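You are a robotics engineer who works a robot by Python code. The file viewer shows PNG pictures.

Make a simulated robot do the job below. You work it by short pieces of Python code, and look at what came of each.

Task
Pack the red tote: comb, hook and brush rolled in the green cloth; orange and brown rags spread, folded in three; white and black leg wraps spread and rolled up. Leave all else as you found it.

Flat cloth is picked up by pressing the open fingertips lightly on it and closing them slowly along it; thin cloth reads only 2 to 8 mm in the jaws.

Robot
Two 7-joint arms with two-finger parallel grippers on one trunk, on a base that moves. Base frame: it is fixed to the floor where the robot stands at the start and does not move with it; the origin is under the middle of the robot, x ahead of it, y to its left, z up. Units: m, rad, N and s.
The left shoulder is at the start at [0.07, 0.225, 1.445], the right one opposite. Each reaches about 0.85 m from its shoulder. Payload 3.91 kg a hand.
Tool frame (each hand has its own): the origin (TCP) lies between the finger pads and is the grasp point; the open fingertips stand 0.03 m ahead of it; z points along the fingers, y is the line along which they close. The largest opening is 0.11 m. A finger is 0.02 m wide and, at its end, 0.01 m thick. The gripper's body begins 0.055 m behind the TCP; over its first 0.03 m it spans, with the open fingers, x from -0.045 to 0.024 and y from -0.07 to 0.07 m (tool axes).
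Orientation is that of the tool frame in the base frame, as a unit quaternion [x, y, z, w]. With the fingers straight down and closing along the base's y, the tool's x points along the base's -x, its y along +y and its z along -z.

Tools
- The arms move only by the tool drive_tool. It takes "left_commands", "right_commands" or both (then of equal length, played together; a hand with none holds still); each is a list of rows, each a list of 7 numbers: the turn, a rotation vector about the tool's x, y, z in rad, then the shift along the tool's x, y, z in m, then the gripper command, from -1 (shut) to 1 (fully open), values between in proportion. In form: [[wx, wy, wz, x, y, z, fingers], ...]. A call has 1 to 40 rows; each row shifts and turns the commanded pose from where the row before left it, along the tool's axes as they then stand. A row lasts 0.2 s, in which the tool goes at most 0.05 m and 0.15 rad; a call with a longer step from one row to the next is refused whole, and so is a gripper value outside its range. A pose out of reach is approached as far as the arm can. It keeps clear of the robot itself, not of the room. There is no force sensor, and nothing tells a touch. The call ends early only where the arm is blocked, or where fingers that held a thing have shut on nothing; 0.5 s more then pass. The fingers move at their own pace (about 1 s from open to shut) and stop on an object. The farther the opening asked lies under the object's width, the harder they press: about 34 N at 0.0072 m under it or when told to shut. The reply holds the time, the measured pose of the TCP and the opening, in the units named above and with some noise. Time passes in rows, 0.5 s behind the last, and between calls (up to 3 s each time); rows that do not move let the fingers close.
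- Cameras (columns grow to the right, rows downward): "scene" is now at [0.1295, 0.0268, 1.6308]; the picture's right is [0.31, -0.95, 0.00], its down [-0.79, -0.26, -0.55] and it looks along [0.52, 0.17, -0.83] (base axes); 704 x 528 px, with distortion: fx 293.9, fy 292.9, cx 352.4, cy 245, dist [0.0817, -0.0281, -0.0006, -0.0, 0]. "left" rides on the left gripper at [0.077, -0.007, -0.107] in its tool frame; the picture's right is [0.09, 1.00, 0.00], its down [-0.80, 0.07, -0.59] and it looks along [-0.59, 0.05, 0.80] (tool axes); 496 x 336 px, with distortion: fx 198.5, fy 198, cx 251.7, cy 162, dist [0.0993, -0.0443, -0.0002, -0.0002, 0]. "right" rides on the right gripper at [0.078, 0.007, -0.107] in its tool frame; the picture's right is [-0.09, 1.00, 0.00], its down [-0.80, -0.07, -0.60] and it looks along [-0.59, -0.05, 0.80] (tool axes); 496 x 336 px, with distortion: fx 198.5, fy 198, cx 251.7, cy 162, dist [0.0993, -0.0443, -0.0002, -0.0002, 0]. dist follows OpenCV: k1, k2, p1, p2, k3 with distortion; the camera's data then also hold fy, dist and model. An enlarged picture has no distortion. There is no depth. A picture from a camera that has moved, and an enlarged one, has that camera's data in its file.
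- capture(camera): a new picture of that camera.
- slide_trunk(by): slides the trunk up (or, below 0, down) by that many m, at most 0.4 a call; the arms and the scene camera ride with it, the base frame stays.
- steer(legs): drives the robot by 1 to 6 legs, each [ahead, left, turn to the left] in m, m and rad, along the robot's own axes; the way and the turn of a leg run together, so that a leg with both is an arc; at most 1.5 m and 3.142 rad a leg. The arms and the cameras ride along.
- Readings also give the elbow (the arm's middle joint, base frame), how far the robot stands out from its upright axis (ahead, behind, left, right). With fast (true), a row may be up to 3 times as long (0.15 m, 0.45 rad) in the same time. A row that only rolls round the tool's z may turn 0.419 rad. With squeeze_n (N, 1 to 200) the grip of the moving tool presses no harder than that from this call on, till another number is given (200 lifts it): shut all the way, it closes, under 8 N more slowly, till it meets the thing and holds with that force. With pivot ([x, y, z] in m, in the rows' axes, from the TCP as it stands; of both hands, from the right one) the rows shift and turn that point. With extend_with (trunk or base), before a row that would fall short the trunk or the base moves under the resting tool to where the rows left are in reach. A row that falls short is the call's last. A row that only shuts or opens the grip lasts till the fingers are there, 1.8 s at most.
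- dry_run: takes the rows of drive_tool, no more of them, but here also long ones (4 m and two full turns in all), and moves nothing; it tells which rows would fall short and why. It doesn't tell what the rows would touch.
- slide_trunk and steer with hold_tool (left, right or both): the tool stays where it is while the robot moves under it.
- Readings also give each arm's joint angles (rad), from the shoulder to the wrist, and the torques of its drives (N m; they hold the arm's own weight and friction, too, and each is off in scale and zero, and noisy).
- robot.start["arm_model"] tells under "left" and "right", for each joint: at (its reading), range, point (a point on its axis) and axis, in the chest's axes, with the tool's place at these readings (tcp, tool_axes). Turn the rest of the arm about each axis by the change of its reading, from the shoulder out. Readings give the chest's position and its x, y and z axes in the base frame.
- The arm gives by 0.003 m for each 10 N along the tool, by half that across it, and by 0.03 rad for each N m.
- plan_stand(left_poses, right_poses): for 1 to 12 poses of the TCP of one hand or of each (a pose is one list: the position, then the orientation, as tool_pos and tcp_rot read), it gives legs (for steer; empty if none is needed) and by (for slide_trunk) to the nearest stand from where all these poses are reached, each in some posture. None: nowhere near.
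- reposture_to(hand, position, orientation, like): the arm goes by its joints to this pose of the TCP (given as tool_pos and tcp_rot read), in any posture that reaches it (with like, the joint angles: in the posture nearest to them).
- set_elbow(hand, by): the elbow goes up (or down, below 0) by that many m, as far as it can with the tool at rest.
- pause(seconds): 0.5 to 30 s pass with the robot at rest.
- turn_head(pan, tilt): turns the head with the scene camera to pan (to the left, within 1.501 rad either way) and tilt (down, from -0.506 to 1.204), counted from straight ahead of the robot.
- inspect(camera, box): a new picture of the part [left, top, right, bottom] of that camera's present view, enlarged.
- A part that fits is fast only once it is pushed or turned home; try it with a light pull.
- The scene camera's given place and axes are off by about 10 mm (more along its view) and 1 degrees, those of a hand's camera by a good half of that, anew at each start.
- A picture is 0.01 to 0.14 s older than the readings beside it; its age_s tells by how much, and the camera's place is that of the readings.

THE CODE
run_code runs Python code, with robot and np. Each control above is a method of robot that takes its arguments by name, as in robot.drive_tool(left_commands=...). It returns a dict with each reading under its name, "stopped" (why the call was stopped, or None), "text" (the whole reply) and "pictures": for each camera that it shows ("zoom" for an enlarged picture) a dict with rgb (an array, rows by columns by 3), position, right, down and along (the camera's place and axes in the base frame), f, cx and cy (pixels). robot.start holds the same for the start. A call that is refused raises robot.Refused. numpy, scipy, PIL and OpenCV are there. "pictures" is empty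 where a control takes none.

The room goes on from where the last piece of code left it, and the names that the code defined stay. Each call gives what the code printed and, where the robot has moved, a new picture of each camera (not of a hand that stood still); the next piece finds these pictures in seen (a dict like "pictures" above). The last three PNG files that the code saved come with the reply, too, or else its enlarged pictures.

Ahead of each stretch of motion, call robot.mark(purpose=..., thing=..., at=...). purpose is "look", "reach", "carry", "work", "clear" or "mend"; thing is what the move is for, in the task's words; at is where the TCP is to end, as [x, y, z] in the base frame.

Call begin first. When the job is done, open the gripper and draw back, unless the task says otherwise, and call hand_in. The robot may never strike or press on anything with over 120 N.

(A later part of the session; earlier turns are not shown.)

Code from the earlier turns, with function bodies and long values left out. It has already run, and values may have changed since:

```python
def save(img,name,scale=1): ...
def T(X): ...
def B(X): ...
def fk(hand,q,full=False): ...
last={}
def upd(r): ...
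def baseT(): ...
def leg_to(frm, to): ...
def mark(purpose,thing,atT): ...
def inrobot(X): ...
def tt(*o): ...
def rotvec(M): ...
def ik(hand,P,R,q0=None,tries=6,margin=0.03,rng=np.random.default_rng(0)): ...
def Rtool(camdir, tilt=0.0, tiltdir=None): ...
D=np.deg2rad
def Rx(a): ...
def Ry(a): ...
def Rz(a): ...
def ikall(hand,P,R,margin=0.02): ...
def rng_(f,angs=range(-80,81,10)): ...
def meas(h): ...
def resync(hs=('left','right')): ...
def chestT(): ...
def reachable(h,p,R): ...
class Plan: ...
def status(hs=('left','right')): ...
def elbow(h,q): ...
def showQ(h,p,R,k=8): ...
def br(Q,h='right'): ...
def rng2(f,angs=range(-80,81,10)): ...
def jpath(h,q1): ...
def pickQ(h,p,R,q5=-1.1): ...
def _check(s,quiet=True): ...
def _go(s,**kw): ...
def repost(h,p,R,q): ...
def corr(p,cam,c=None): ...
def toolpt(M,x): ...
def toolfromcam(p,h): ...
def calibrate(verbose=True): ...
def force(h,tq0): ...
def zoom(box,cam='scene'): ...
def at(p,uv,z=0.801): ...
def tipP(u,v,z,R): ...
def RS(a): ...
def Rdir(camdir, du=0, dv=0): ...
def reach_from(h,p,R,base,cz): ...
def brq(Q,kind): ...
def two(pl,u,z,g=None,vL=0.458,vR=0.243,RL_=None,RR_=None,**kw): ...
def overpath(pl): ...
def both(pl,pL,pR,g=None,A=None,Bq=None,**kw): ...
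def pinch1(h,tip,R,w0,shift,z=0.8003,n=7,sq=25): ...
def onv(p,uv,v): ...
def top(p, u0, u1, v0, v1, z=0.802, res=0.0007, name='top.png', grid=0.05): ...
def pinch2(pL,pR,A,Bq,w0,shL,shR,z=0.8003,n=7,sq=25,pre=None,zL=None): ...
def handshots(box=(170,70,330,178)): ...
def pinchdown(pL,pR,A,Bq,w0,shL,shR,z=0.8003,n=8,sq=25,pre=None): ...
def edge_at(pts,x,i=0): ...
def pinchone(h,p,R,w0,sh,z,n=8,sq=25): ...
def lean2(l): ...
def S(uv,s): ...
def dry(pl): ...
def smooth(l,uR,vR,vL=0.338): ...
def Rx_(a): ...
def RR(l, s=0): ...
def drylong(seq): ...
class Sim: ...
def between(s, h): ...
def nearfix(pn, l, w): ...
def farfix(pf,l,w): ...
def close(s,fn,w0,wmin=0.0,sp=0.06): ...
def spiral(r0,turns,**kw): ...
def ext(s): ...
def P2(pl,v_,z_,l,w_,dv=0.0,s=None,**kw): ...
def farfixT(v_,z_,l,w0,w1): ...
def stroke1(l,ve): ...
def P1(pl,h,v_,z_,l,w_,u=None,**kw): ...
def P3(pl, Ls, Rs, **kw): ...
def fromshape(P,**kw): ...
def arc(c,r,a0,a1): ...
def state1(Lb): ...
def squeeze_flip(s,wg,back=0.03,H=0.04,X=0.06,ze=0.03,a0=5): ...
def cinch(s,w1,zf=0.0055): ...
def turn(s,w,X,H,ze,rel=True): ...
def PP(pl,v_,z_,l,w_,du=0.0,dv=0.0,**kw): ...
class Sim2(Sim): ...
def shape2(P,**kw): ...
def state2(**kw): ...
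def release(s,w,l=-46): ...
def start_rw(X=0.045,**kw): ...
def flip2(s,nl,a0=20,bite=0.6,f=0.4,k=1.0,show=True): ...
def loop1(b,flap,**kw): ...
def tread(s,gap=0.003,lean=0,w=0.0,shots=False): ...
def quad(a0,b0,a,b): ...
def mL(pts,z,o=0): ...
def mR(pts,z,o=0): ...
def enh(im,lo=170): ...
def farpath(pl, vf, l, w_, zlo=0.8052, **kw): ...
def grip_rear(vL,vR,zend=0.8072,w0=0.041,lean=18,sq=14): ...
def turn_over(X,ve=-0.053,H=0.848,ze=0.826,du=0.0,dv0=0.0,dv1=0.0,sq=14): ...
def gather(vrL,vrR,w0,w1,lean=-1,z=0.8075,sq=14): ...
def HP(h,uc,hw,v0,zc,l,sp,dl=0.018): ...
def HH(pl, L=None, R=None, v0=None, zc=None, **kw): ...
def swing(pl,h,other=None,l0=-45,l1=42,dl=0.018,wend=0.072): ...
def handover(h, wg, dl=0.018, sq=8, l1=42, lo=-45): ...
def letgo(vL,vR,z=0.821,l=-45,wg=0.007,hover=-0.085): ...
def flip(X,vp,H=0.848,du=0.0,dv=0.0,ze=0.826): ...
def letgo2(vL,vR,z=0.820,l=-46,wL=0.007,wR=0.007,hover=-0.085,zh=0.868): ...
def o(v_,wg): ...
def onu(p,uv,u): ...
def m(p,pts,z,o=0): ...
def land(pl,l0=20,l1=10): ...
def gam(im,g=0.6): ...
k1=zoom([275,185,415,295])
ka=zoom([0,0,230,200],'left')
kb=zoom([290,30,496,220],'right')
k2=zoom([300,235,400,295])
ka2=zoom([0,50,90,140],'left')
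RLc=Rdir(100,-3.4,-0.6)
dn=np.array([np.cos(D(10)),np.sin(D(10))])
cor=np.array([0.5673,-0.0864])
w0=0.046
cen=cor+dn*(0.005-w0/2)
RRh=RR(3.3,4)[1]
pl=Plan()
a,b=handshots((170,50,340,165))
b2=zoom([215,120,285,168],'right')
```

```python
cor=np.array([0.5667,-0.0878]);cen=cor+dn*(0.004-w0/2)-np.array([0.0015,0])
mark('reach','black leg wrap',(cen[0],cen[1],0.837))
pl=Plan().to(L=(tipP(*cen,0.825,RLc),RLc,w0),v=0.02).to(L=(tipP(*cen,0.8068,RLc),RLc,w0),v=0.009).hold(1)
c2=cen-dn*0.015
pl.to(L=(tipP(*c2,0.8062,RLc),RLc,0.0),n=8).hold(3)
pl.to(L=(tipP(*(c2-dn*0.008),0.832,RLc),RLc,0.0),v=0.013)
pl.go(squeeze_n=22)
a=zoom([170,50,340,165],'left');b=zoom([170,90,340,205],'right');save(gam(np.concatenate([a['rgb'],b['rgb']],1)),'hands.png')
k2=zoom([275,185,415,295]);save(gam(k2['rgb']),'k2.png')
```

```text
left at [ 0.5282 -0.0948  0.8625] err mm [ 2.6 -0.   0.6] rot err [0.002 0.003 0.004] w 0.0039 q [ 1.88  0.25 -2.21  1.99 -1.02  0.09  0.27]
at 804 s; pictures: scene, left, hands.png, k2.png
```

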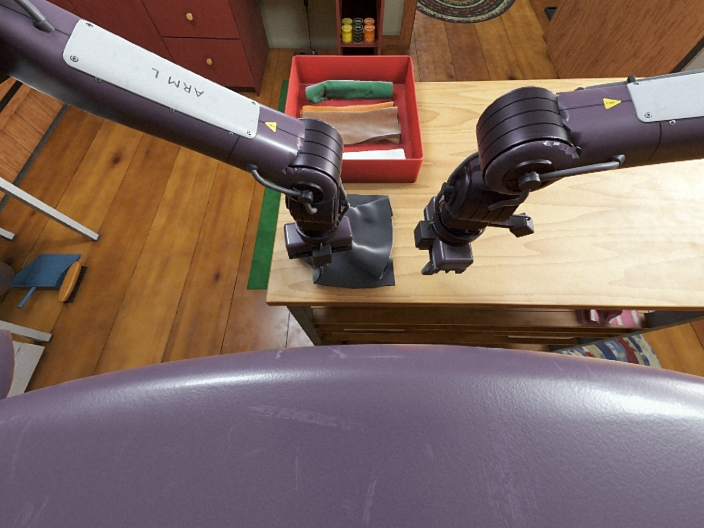

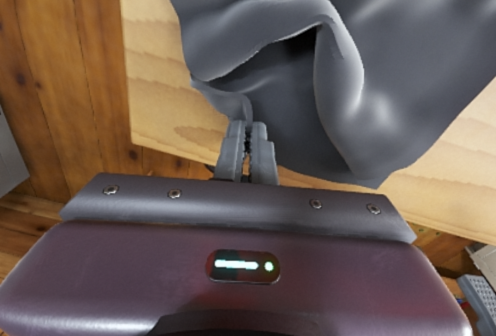

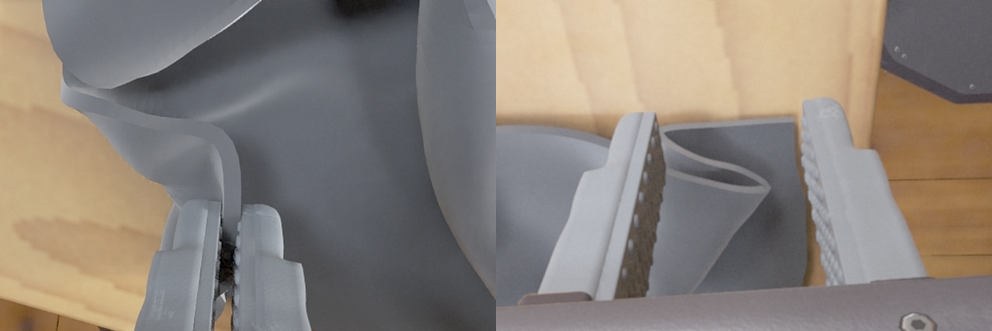

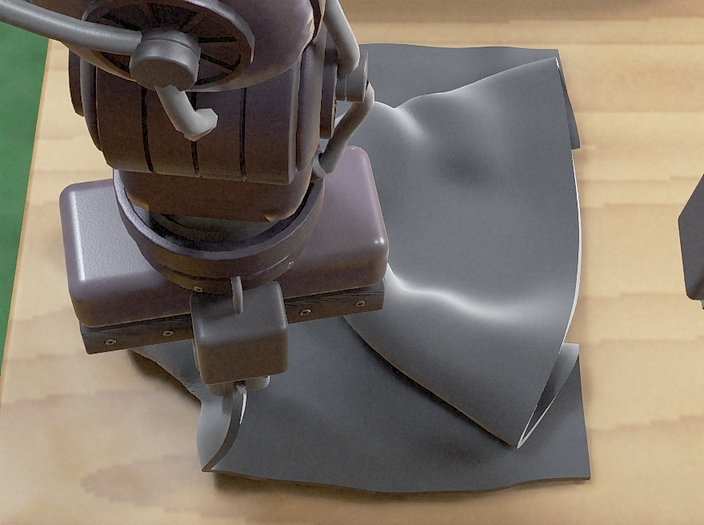

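```python
mark('work','black leg wrap',(0.475,-0.135,0.88))
A1=Rdir(135,4,2);A2=RR(4,12)[0];B1=RR(3.3,3)[1]
pl=Plan().to(L=(tipP(0.506,-0.115,0.858,A1),A1,0.0),R=(tipP(0.705,-0.117,0.868,B1),B1,0.036),v=0.02,w=0.14)
pl.to(L=(tipP(0.48,-0.132,0.848,A2),A2,0.0),R=(tipP(0.678,-0.12,0.842,B1),B1,0.036),v=0.02,w=0.14)
pl.go(squeeze_n=22)
a=zoom([150,50,350,185],'left');b=zoom([170,70,340,185],'right');save(gam(np.concatenate([a['rgb'],b['rgb']],1)),'hands.png')
k2=zoom([275,185,415,295]);save(gam(k2['rgb']),'k2.png')
```

```text
left at [ 0.476  -0.134   0.8784] err mm [2.2 0.  1.1] rot err [ 0.003 -0.002 -0.001] w 0.0031 q [ 1.79  0.83 -2.13  2.33 -0.96 -0.19  1.38]
right at [ 0.6814 -0.1218  0.8721] err mm [ 1.8 -0.1  0.2] rot err [0.004 0.002 0.   ] w 0.0359 q [ 1.73  0.55 -2.04  2.19 -1.12 -0.16  1.58]
at 807 s; pictures: scene, right, left, hands.png, k2.png
```

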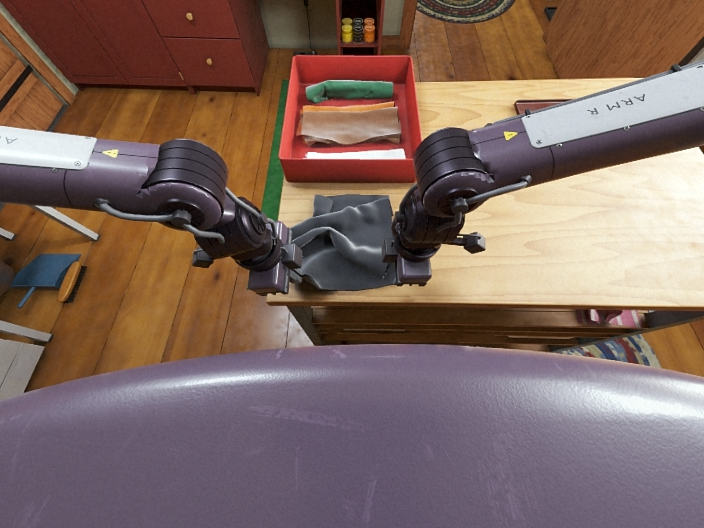

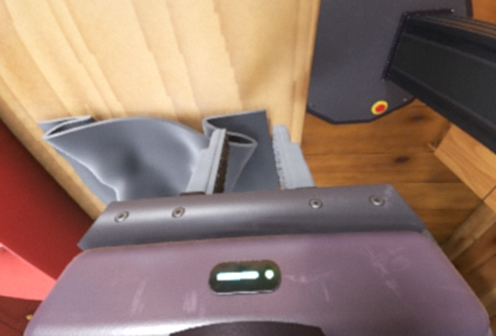

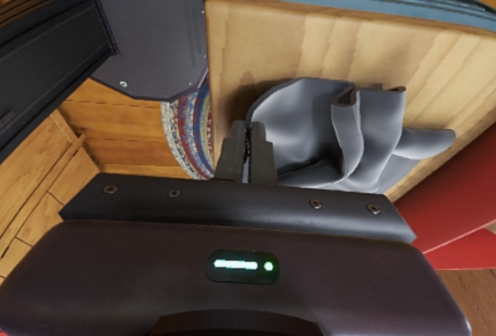

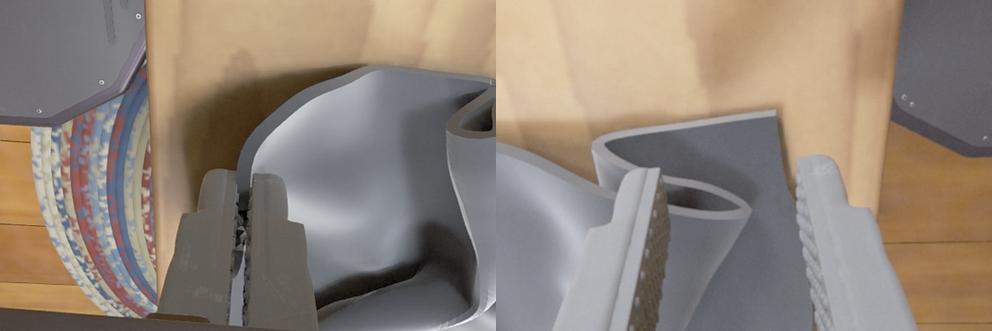

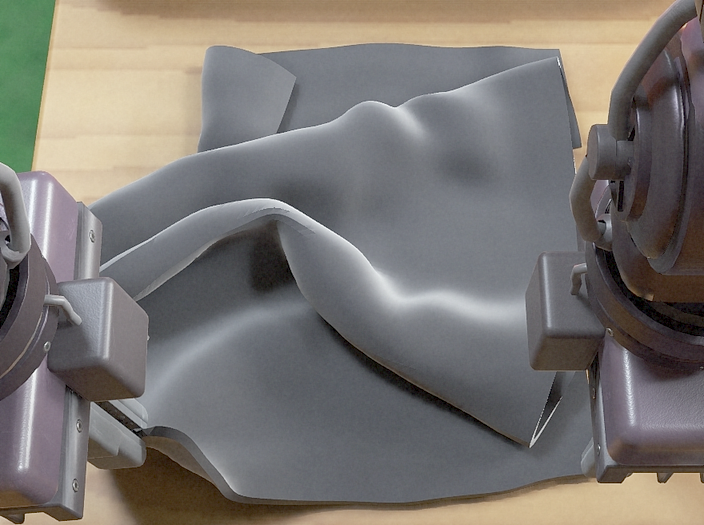

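```python
print('NR',at(b,(776-496,112),0.802),'edge',m(b,[(783,160),(795,220),(808,310)],0.803,496))
print('inner fold',m(b,[(597,145)],0.806,496),'tip',tt((k2,(531,446)),(b,(750-496,213))))
print('side of middle layer',m(b,[(610,168),(660,176),(700,180),(735,195)],0.812,496))
print('near edge scene',m(k2,[(235,498),(350,503),(450,498),(520,486),(580,474)],0.803))
```

```text
NR [ 0.6857 -0.1329  0.802 ] edge [[0.669, -0.135], [0.643, -0.138], [0.597, -0.143]]
inner fold [[0.679, -0.073]] tip (array([ 0.6538, -0.1228,  0.8122]), [0.0002, 0.0002])
side of middle layer [[0.674, -0.077], [0.67, -0.094], [0.668, -0.107], [0.661, -0.118]]
near edge scene [[0.525, -0.142], [0.575, -0.145], [0.618, -0.143], [0.649, -0.138], [0.676, -0.133]]
at 807 s; pictures: none, as the robot has not moved
```

```python
mark('reach','black leg wrap',(0.677,-0.125,0.831))
pl=Plan().to(R=(tipP(0.685,-0.1195,0.822,B1),B1,0.038),v=0.02).to(R=(tipP(0.684,-0.1195,0.8065,B1),B1,0.038),v=0.012)
pl.to(R=(tipP(0.6745,-0.1195,0.8055,B1),B1,0.038),v=0.01).to(R=(tipP(0.6745,-0.1195,0.8011,B1),B1,0.038),v=0.01).hold(1)
pl.to(R=(tipP(0.6745,-0.1275,0.8011,B1),B1,0.0),n=8).hold(3)
pl.to(R=(tipP(0.6745,-0.134,0.822,B1),B1,0.0),v=0.012)
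pl.go(squeeze_n=22)
b=zoom([170,70,340,185],'right');k2=zoom([275,185,415,295]);save(gam(b['rgb']),'hands.png',1.5);save(gam(k2['rgb']),'k2.png')
```

```text
right at [ 0.6774 -0.1362  0.8526] err mm [ 1.3 -0.4  0.7] rot err [ 0.001 -0.001  0.002] w 0.0042 q [ 1.67  0.52 -2.07  2.18 -1.09 -0.24  1.59]
at 811 s; pictures: scene, right, hands.png, k2.png
```

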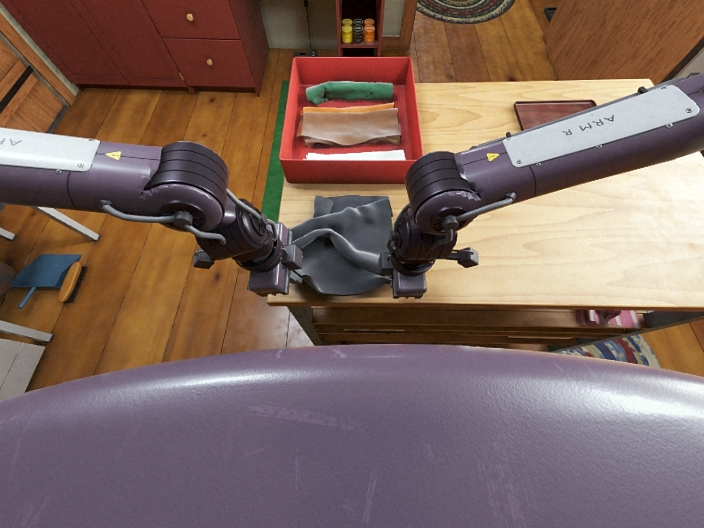

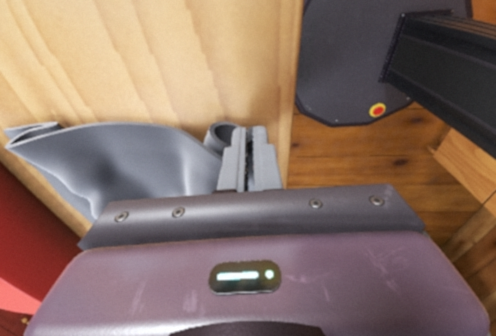

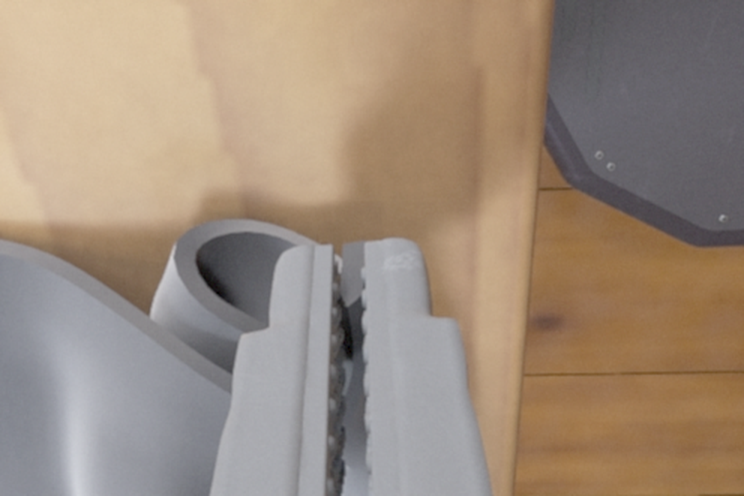

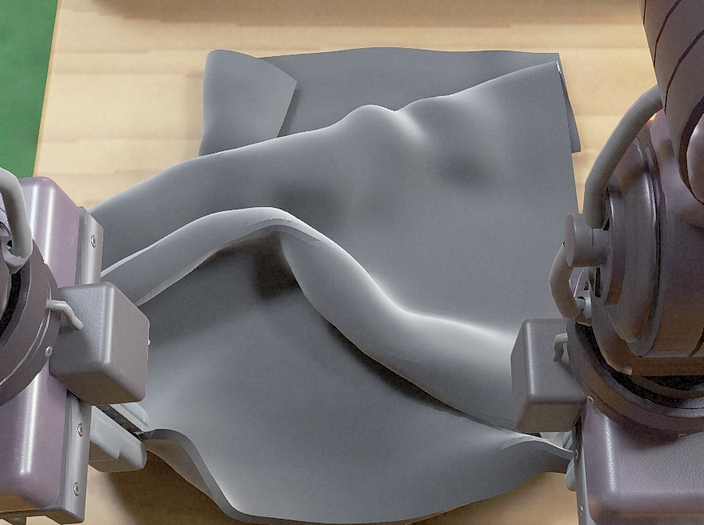

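```python
def sp(pl,uc,v_,z_,l,sep=0.208,sL=10,sR=6,w_=0.0,**kw):
    A=RR(l,sL)[0];Bq=RR(l,sR)[1]
    return both(pl,(uc-sep/2,v_,z_),(uc+sep/2,v_,z_),w_,A,Bq,**kw)
for vt,lt in[(0.07,40),(0.09,50),(0.09,30),(0.07,60)]:
    pl=Plan();sp(pl,0.578,-0.115,0.90,6,sep=0.204,v=0.025);sp(pl,0.585,-0.03,1.05,15,v=0.035);sp(pl,0.595,vt-0.03,1.2,lt-10,v=0.035);sp(pl,0.597,vt,1.305,lt,v=0.03)
    print(vt,lt,dry(pl))
print({k:v for k,v in last.items() if 'chest' in k})
```

```text
0.07 40 every row is in reach
0.09 50 every row is in reach
0.09 30 every row is in reach
0.07 60 every row is in reach
{'chest position': [0.6887, -0.2987, 1.2145], 'chest axes': [[-0.2514, 0.9679, 0.004], [-0.9679, -0.2513, -0.0079], [-0.0066, -0.0059, 1.0]]}
at 811 s; pictures: scene
```

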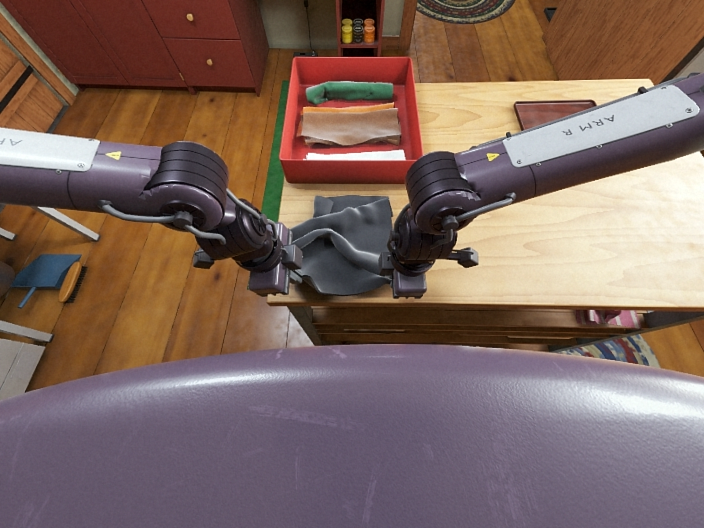

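```python
mark('work','black leg wrap',(0.597,0.05,1.328))
pl=Plan();sp(pl,0.578,-0.122,0.90,6,sep=0.204,v=0.025);sp(pl,0.585,-0.06,1.05,15,v=0.035);sp(pl,0.595,0.02,1.2,28,v=0.035);sp(pl,0.597,0.065,1.305,40,v=0.03)
pl.go(squeeze_n=22)
k2=zoom([220,0,490,260]);save(gam(k2['rgb'],0.75),'k2.png')
```

```text
left at [0.4905 0.0461 1.3287] err mm [2.7 0.1 1.1] rot err [-0.001  0.002 -0.005] w 0.0031 q [ 2.65  0.6  -1.85  1.76 -1.29  0.37  1.18]
right at [0.7058 0.0452 1.3277] err mm [ 1.7 -0.6 -0.2] rot err [0.003 0.001 0.   ] w 0.0042 q [ 2.72  0.58 -1.94  1.78 -1.27  0.39  1.2 ]
at 816 s; pictures: scene, right, left, k2.png
```

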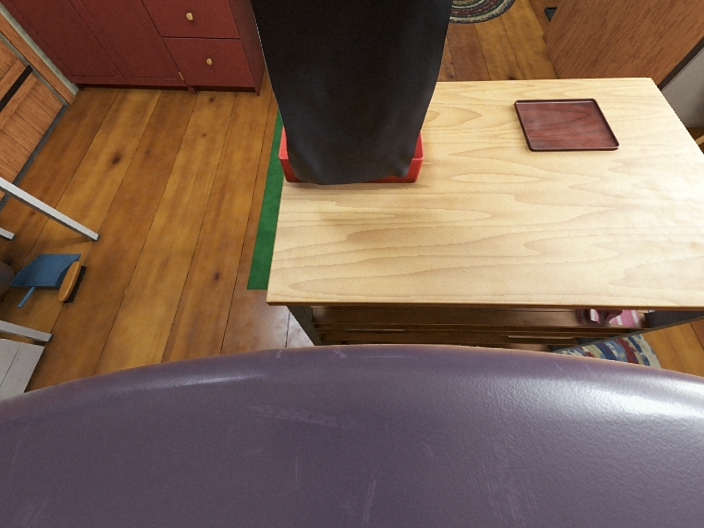

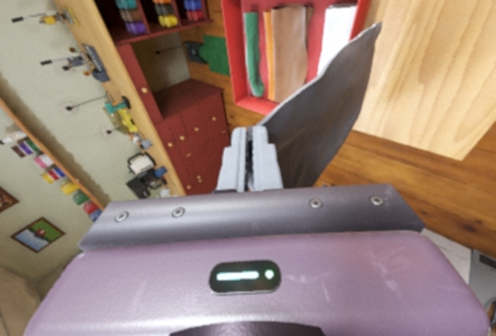

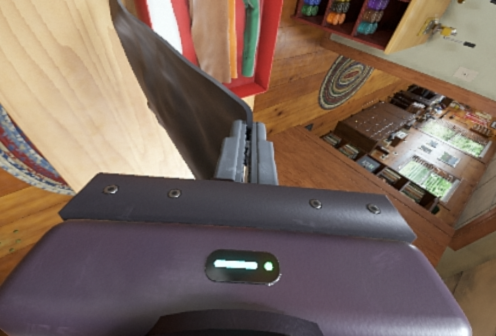

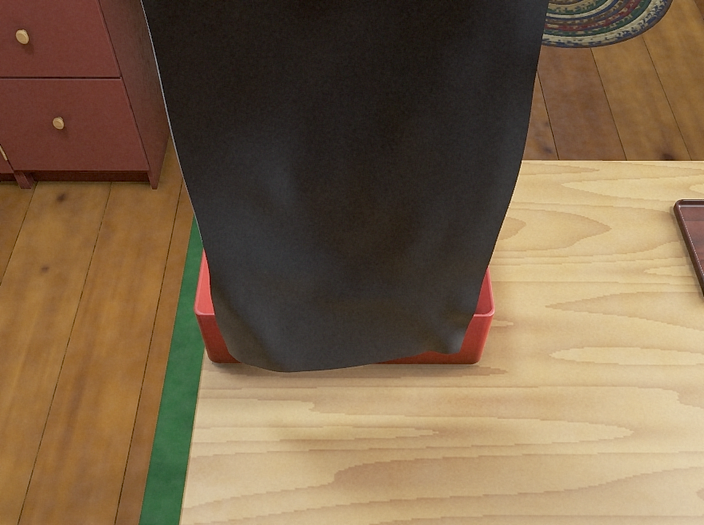

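```python
br=zoom([320,0,440,80],'right');save(gam(br['rgb'],0.7),'br.png')
pr=corr(seen['right'],'right')
print('BR corner',tt((k2,(461,350)),(pr,(381,22))))
mark('carry','black leg wrap',(0.905,0.046,1.328))
r=upd(robot.steer(legs=[leg_to(baseT(),np.array([0.905,-0.46,np.pi/2]))]));resync();print(baseT());status()
```

```text
BR corner (array([0.7106, 0.0879, 0.8851]), [0.0037, 0.0037])
[ 0.9071 -0.4562  1.566 ]
left at [0.8025 0.0453 1.3283] err mm [0. 0. 0.] rot err [0. 0. 0.] w 0.0031 q [ 2.63  0.62 -1.86  1.75 -1.28  0.36  1.15]
right at [1.0188 0.0442 1.3277] err mm [0. 0. 0.] rot err [0. 0. 0.] w 0.0042 q [ 2.7   0.55 -1.95  1.74 -1.26  0.38  1.2 ]
at 822 s; pictures: scene, right, left, br.png
```

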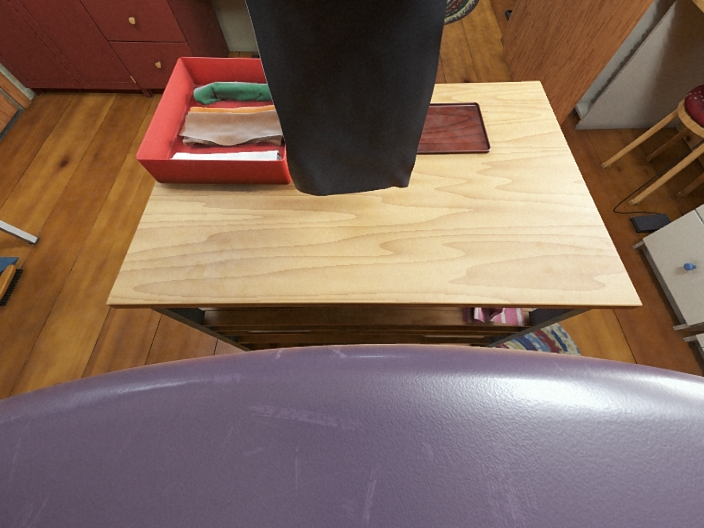

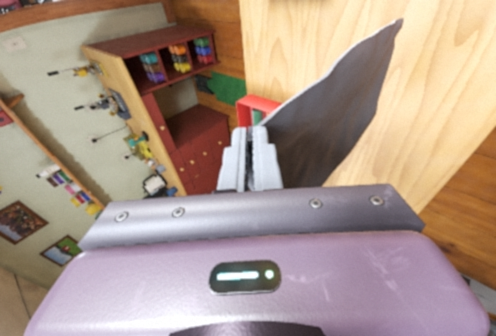

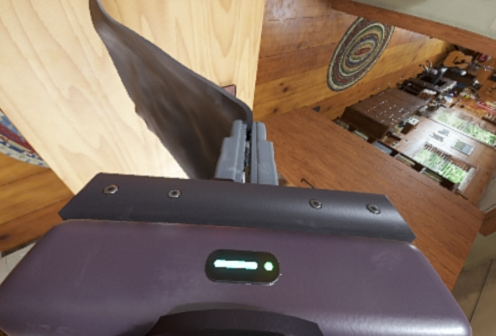

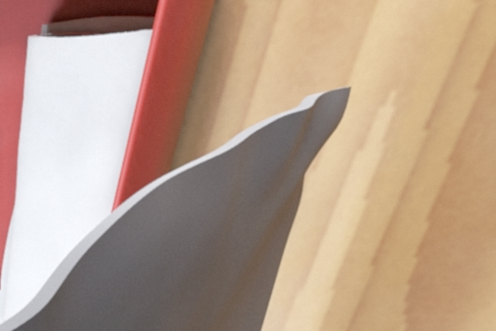

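```python
mark('work','black leg wrap',(0.911,-0.12,0.845))
uc=0.911
pl=Plan();sp(pl,uc,0.25,1.30,50,v=0.04);sp(pl,uc,0.34,1.275,55,v=0.03);sp(pl,uc,0.372,1.24,55,v=0.02).hold(1)
sp(pl,uc,0.285,1.182,52,v=0.03);sp(pl,uc,-0.066,0.85,38,sep=0.21,sL=7,sR=5,v=0.035);sp(pl,uc,-0.108,0.819,36,sep=0.212,sL=6,sR=5,v=0.018)
print(dry(pl));pl.go(squeeze_n=22)
mark('clear','black leg wrap',(0.911,-0.13,0.9))
pl=Plan();sp(pl,uc,-0.108,0.822,36,sep=0.212,sL=6,sR=5,w_=0.026,n=2).hold(2);sp(pl,uc,-0.128,0.848,32,sep=0.212,sL=7,sR=7,w_=0.03,v=0.015)
sp(pl,uc,-0.115,0.885,10,sep=0.16,sL=8,sR=8,w_=0.038,v=0.025);pl.go()
k2=zoom([270,90,450,290]);save(gam(k2['rgb'],0.7),'k2.png')
a,b=handshots((120,0,380,176))
```

```text
every row is in reach
left at [ 0.7998 -0.1246  0.8429] err mm [-2.   1.  -0.2] rot err [0.003 0.004 0.006] w 0.0031 q [ 1.59  0.58 -2.28  2.34 -0.88 -1.08  1.51]
right at [ 1.0176 -0.126   0.844 ] err mm [-2.  -0.4  0.8] rot err [-0.005 -0.    -0.001] w 0.0039 q [ 1.63  0.48 -2.3   2.34 -0.98 -1.04  1.67]
left at [ 0.8241 -0.1186  0.9129] err mm [-2.7  1.5 -1.4] rot err [-0.001 -0.003  0.003] w 0.038 q [ 1.7   0.69 -1.88  2.29 -1.19 -0.24  1.55]
right at [ 0.9936 -0.1213  0.9148] err mm [-1.5 -1.1  0.5] rot err [-0.002  0.006  0.004] w 0.038 q [ 1.81  0.65 -1.98  2.31 -1.11 -0.2   1.58]
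at 833 s; pictures: scene, right, left, k2.png, hands.png
```

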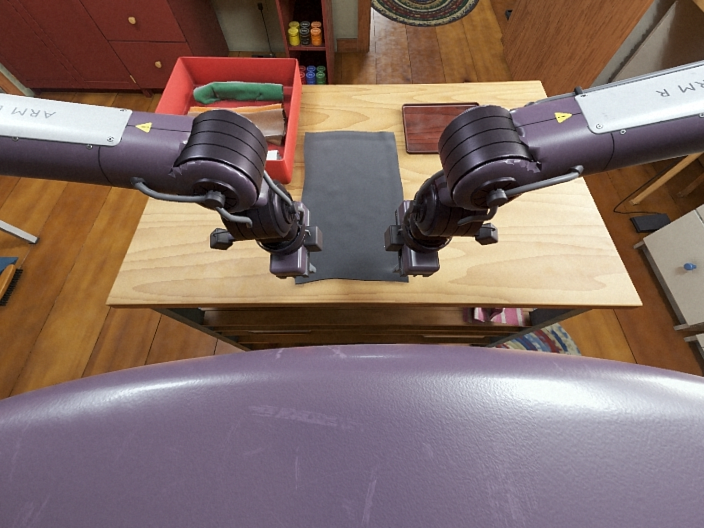

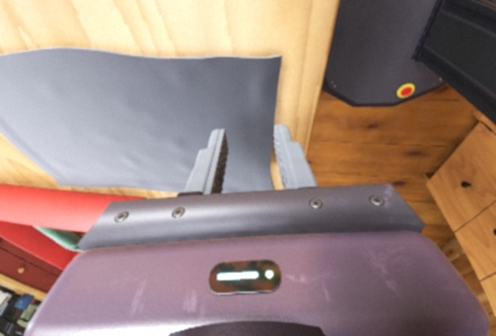

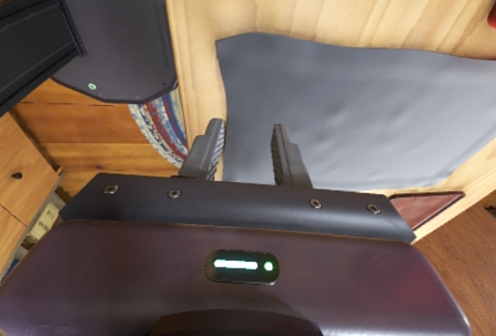

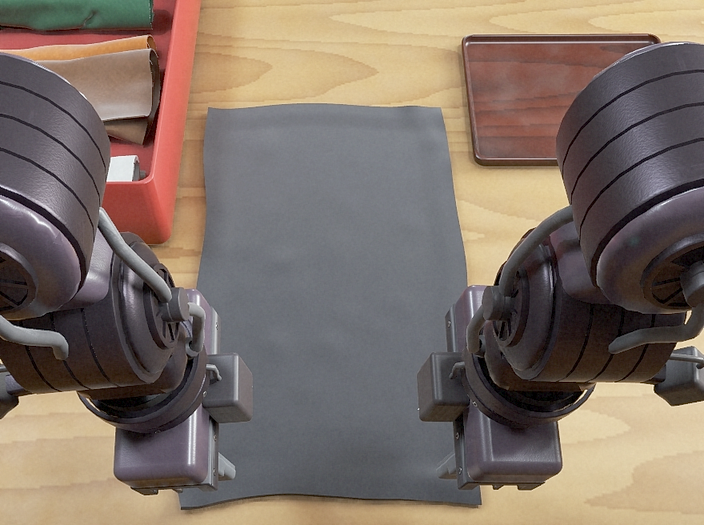

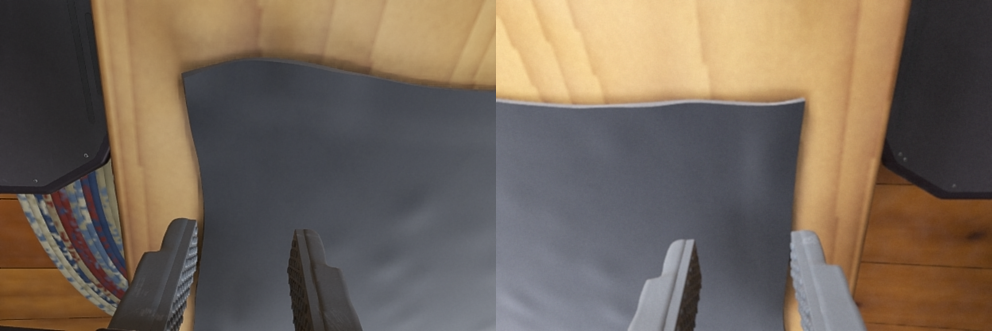

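```python
print('near edge L cam',m(a,[(183,73),(190,130),(200,180),(203,230)],0.803))
print('near edge R cam',m(b,[(805,100),(799,160),(793,220)],0.803,496))
print('scene near',m(k2,[(182,507),(225,500),(280,493),(350,497),(420,501),(480,503)],0.803))
print('scene far',m(k2,[(208,108),(320,104),(440,107)],0.803),'sides',m(k2,[(205,200),(459,200),(197,280),(467,280)],0.803))
import types
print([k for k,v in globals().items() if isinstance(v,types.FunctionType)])
```

```text
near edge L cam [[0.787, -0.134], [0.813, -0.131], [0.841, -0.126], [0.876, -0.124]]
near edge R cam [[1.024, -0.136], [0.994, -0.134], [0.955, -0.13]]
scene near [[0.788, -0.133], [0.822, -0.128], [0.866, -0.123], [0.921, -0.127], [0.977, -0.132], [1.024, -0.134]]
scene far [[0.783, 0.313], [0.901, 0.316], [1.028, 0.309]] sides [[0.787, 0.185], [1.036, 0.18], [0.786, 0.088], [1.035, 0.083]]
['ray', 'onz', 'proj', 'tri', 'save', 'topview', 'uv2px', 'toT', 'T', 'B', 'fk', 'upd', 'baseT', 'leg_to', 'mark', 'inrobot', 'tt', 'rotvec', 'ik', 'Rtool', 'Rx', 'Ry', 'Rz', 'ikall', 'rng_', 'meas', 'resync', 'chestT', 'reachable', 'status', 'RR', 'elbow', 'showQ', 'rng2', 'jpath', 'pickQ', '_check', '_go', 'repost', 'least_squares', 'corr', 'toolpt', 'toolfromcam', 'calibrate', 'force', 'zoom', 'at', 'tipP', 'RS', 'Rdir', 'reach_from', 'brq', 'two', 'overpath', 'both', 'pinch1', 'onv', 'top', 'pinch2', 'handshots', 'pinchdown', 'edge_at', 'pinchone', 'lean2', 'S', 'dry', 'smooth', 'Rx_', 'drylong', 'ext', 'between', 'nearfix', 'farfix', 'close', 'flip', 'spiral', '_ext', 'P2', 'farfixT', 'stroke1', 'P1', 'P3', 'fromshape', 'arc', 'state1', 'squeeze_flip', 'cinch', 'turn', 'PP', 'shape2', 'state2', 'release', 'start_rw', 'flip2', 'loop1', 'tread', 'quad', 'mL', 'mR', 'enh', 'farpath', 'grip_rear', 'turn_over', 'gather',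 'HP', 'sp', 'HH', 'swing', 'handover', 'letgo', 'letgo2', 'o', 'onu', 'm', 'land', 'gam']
at 833 s; pictures: none, as the robot has not moved
```

```python
cL=0.838;cR=0.976;SP=8
A,Bq=RR(3.3,SP)
mark('reach','black leg wrap',(0.907,-0.123,0.832))
pre=Plan();both(pre,(cL,-0.112,0.822),(cR,-0.118,0.822),0.038,A,Bq,v=0.025)
pinchdown((cL,-0.112),(cR,-0.118),A,Bq,0.038,(0,-0.008),(0,-0.008),z=0.8005,n=8,sq=22,pre=pre)
print(last['left_width'],last['right_width'])
assert min(last['left_width'],last['right_width'])>0.0025
mark('work','black leg wrap',(0.907,-0.035,0.845))
pl=Plan();X=0.070;vp=-0.126;H=0.842
for f,v_,z_,l in[(0,vp,0.820,0),(0.2,vp+0.14*X,H-0.007,-12),(0.5,vp+0.45*X,H,-28),(0.8,vp+0.8*X,H-0.007,-40),(1,vp+X,0.823,-46)]:
    PP(pl,v_,z_,l,0.0,dv=-0.003,v=0.02)
pl.go(squeeze_n=18)
a,b=handshots((170,30,370,165));save(gam(np.concatenate([a['rgb'],b['rgb']],1),0.7),'hands.png')
z1=zoom([280,160,430,285]);save(gam(z1['rgb'],0.7),'z1.png')
```

```text
left at [ 0.8323 -0.1187  0.834 ] err mm [-1.5  3.   2.5] rot err [ 0.007 -0.002  0.001] w 0.0044 q [ 1.52  0.62 -1.98  2.09 -1.05 -0.27  1.4 ]
right at [ 0.9783 -0.1286  0.8342] err mm [-1.9 -0.9  2.7] rot err [ 0.003  0.004 -0.002] w 0.0047 q [ 1.6   0.55 -2.06  2.11 -0.99 -0.26  1.47]
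0.0044 0.0047
left at [ 0.8313 -0.0297  0.8424] err mm [-2.5  1.9 -1.2] rot err [0.009 0.001 0.003] w 0.0044 q [ 1.58 -0.06 -2.52  0.92 -1.22  1.31  0.85]
right at [ 0.9785 -0.039   0.8439] err mm [-1.7 -1.4  0.3] rot err [0.002 0.004 0.001] w 0.0047 q [ 1.59 -0.05 -2.48  0.96 -1.21  1.27  0.89]
at 839 s; pictures: scene, right, left, hands.png, z1.png
```

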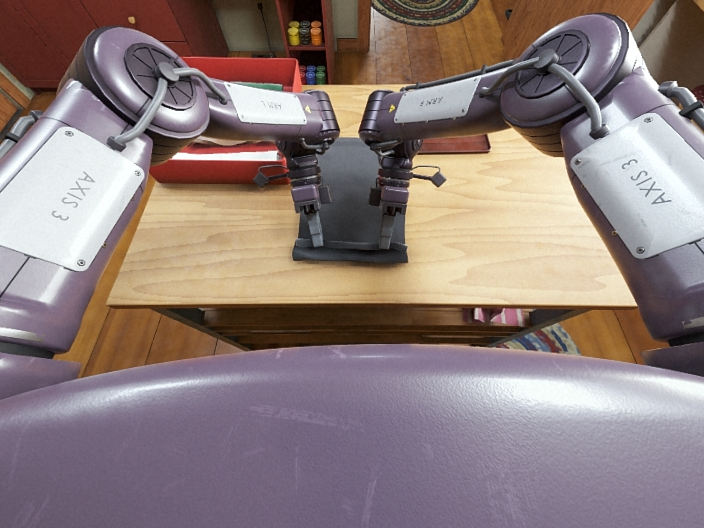

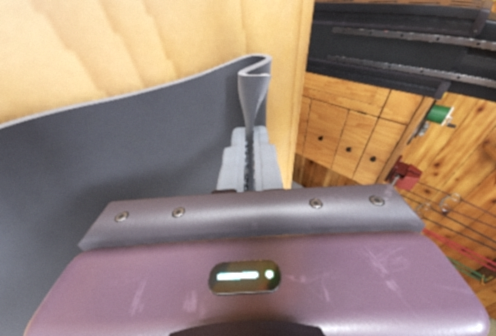

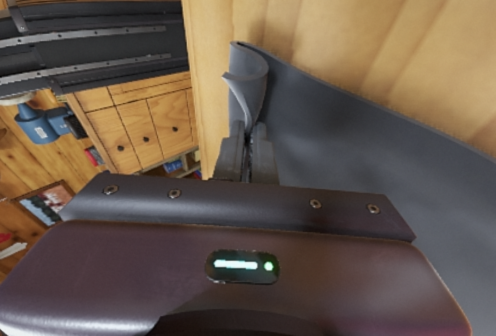

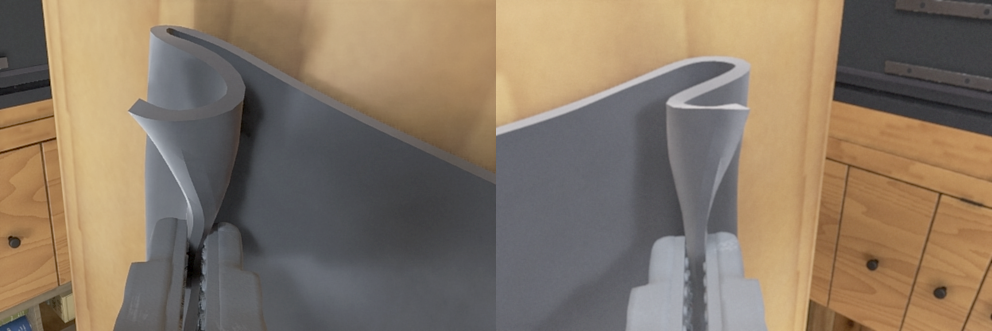

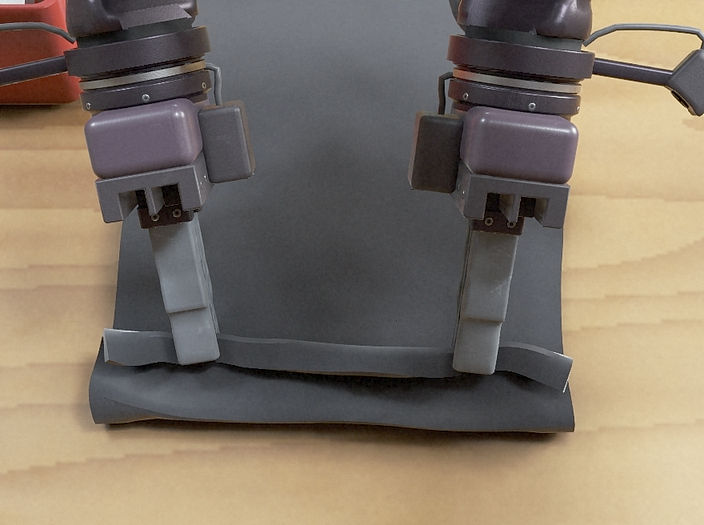

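```python
print('rear',m(z1,[(95,422),(200,422),(340,424),(460,430),(573,431)],0.806))
mark('work','black leg wrap',(0.907,-0.03,0.84))
letgo2(-0.051,-0.057,z=0.816,wL=0.006,wR=0.006,hover=-0.078,zh=0.862)
a,b=handshots((170,10,340,125));save(gam(np.concatenate([a['rgb'],b['rgb']],1),0.7),'hands.png')
z1=zoom([280,160,430,285]);save(gam(z1['rgb'],0.7),'z1.png')
```

```text
rear [[0.78, -0.081], [0.835, -0.082], [0.907, -0.084], [0.969, -0.089], [1.027, -0.09]]
left at [ 0.8311 -0.0854  0.8895] err mm [-2.7  1.8 -0.8] rot err [ 0.003 -0.004  0.001] w 0.0426 q [ 1.8   0.58 -2.1   2.23 -0.99 -0.39  1.52]
right at [ 0.9783 -0.0884  0.891 ] err mm [-1.8 -1.3  0.7] rot err [-0.002  0.003 -0.004] w 0.0426 q [ 1.81  0.53 -2.1   2.22 -0.99 -0.38  1.57]
at 845 s; pictures: scene, right, left, hands.png, z1.png
```

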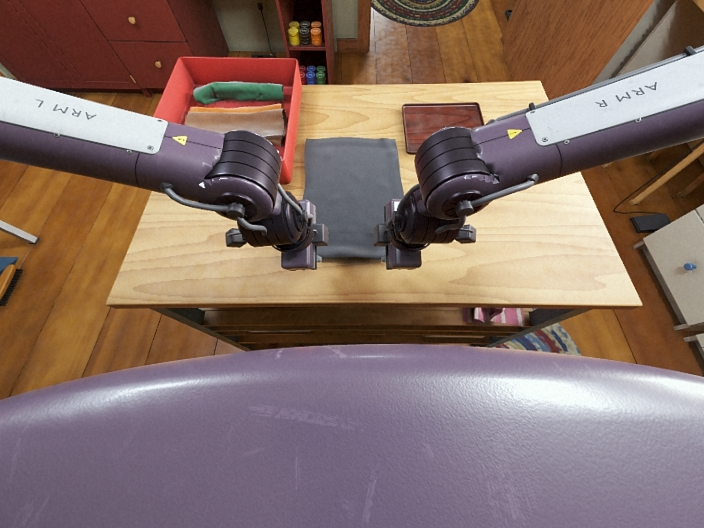

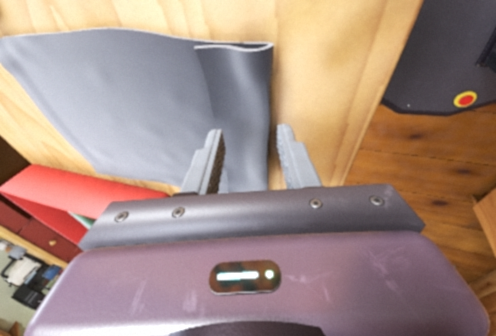

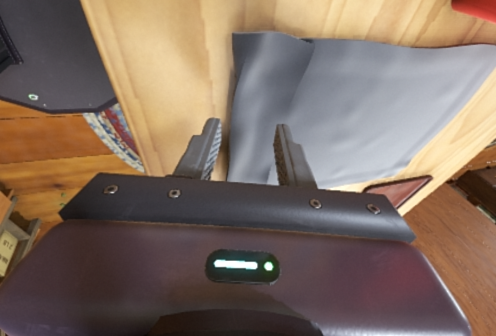

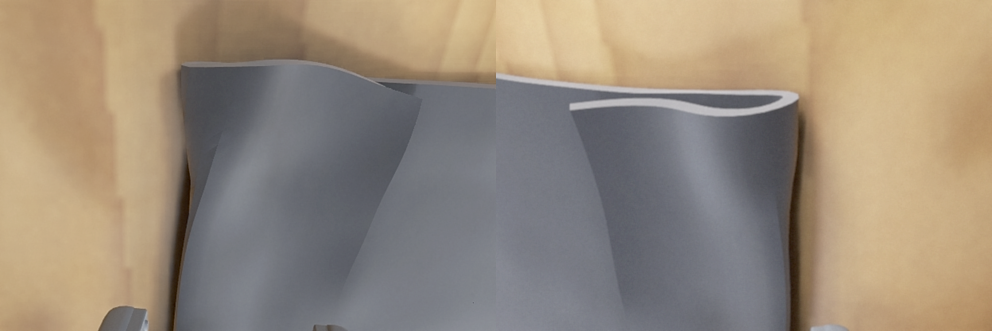

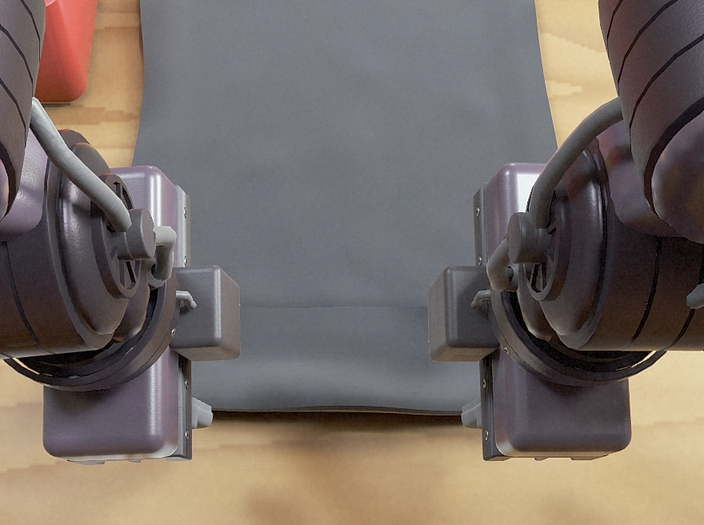

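```python
print('L rear',m(a,[(181,67),(187,140),(188,220),(177,300)],0.806),'edge',m(a,[(420,98),(390,180),(352,270)],0.808))
print('R rear',m(b,[(799,96),(793,160),(789,240),(790,310)],0.806,496),'edge',m(b,[(570,106),(600,190),(620,290)],0.808,496))
print('scene rear',m(z1,[(215,412),(340,412),(460,416)],0.806),'edge',m(z1,[(245,307),(340,306),(425,308)],0.808))
pS=corr(seen['scene'],'scene');print('tail',m(pS,[(305,139),(350,137),(395,139)],0.803))
```

```text
L rear [[0.782, -0.077], [0.8, -0.075], [0.825, -0.074], [0.854, -0.077]] edge [[0.788, -0.002], [0.813, -0.005], [0.846, -0.011]]
R rear [[1.026, -0.086], [1.009, -0.084], [0.984, -0.083], [0.957, -0.082]] edge [[1.024, -0.015], [0.998, -0.019], [0.961, -0.017]]
scene rear [[0.842, -0.077], [0.907, -0.078], [0.969, -0.082]] edge [[0.857, -0.015], [0.908, -0.016], [0.954, -0.018]]
tail [[0.784, 0.288], [0.907, 0.293], [1.03, 0.282]]
at 845 s; pictures: none, as the robot has not moved
```

```python
mark('reach','black leg wrap',(0.907,-0.078,0.835))
grip_rear(-0.0755,-0.083,zend=0.8050,w0=0.038,lean=9)
print(last['left_width'],last['right_width'])
mark('work','black leg wrap',(0.907,-0.04,0.845))
flip(0.066,-0.126,H=0.850,dv=-0.001,ze=0.824)
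a,b=handshots((170,30,370,165));save(gam(np.concatenate([a['rgb'],b['rgb']],1),0.7),'hands.png')
z1=zoom([280,160,430,285]);save(gam(z1['rgb'],0.7),'z1.png')
```

```text
left at [ 0.8319 -0.0738  0.8352] err mm [-1.9  1.3  0.9] rot err [0.004 0.004 0.001] w 0.0135 q [ 1.67  0.54 -2.13  2.02 -0.91 -0.26  1.38]
right at [ 0.9784 -0.0844  0.8369] err mm [-1.7 -1.8  2.6] rot err [-0.001  0.002 -0.002] w 0.0086 q [ 1.68  0.5  -2.15  2.04 -0.9  -0.26  1.43]
0.0135 0.0086
left at [ 0.8316 -0.0358  0.8434] err mm [-2.3  1.8 -1.2] rot err [ 0.007 -0.     0.005] w 0.0057 q [ 1.58 -0.03 -2.47  0.94 -1.26  1.26  0.84]
right at [ 0.9782 -0.0411  0.8452] err mm [-2.  -1.4  0.6] rot err [ 0.004  0.002 -0.003] w 0.0049 q [ 1.58 -0.04 -2.44  0.96 -1.25  1.24  0.87]
at 852 s; pictures: scene, right, left, hands.png, z1.png
```

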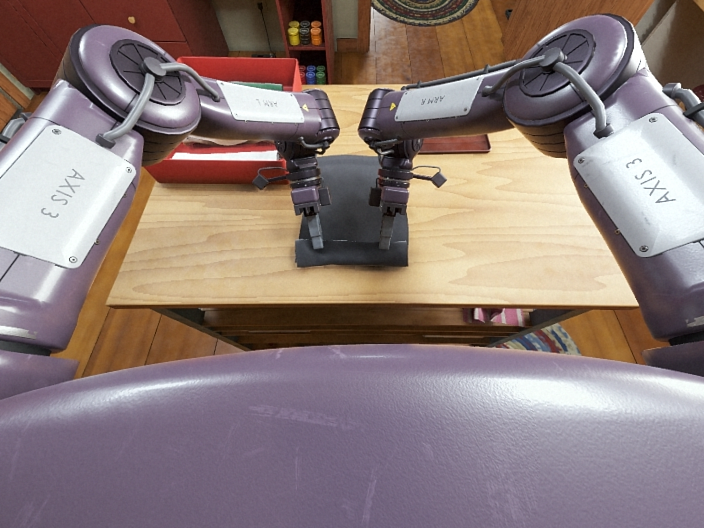

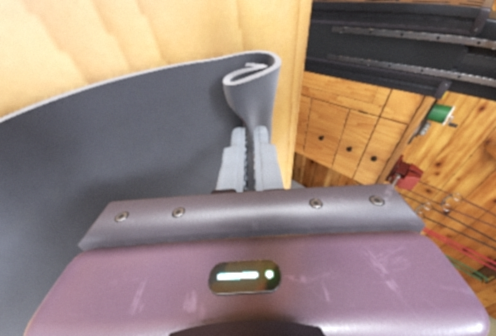

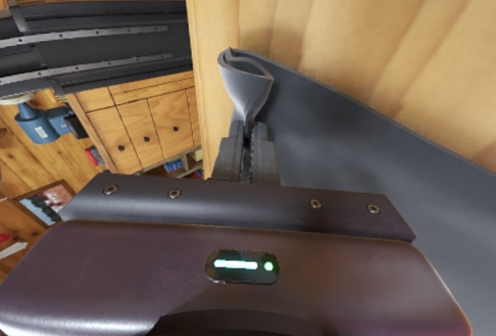

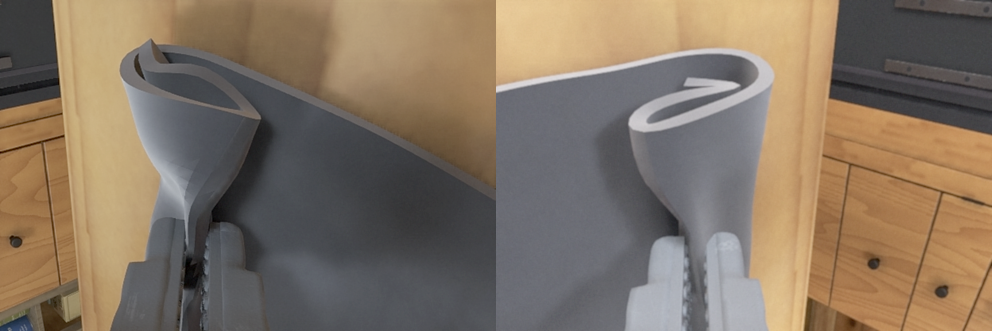

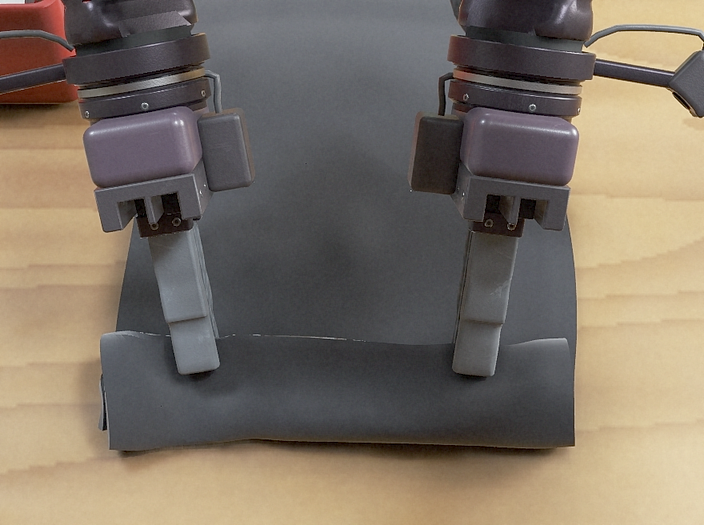

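```python
print('rear',m(z1,[(110,447),(200,441),(340,440),(460,444),(573,445)],0.808))
mark('work','black leg wrap',(0.907,-0.03,0.84))
pl=Plan();P3(pl,(-0.057,0.829,-46,0.0),(-0.056,0.835,-46,0.0),v=0.012);pl.go(squeeze_n=14)
letgo2(-0.053,-0.052,z=0.818,wL=0.006,wR=0.006,hover=-0.08,zh=0.864)
a,b=handshots((170,10,340,125));save(gam(np.concatenate([a['rgb'],b['rgb']],1),0.7),'hands.png')
z1=zoom([280,160,430,285]);save(gam(z1['rgb'],0.7),'z1.png')
```

```text
rear [[0.789, -0.096], [0.835, -0.094], [0.907, -0.094], [0.968, -0.098], [1.026, -0.099]]
left at [ 0.831  -0.0345  0.8488] err mm [-2.9  1.1 -0.8] rot err [ 0.009 -0.002  0.006] w 0.0057 q [ 1.59 -0.03 -2.47  0.95 -1.26  1.27  0.84]
right at [ 0.9784 -0.0366  0.8565] err mm [-1.8 -2.   0.9] rot err [ 0.002  0.002 -0.003] w 0.0049 q [ 1.61 -0.05 -2.47  0.96 -1.26  1.29  0.86]
left at [ 0.8308 -0.0875  0.891 ] err mm [-3.   1.7 -1.3] rot err [ 0.005 -0.002 -0.001] w 0.0429 q [ 1.82  0.58 -2.12  2.24 -0.97 -0.39  1.54]
right at [ 0.9786 -0.0897  0.893 ] err mm [-1.5 -0.5  0.7] rot err [-0.004  0.002 -0.002] w 0.0429 q [ 1.81  0.53 -2.1   2.23 -0.99 -0.37  1.57]
at 858 s; pictures: scene, right, left, hands.png, z1.png
```

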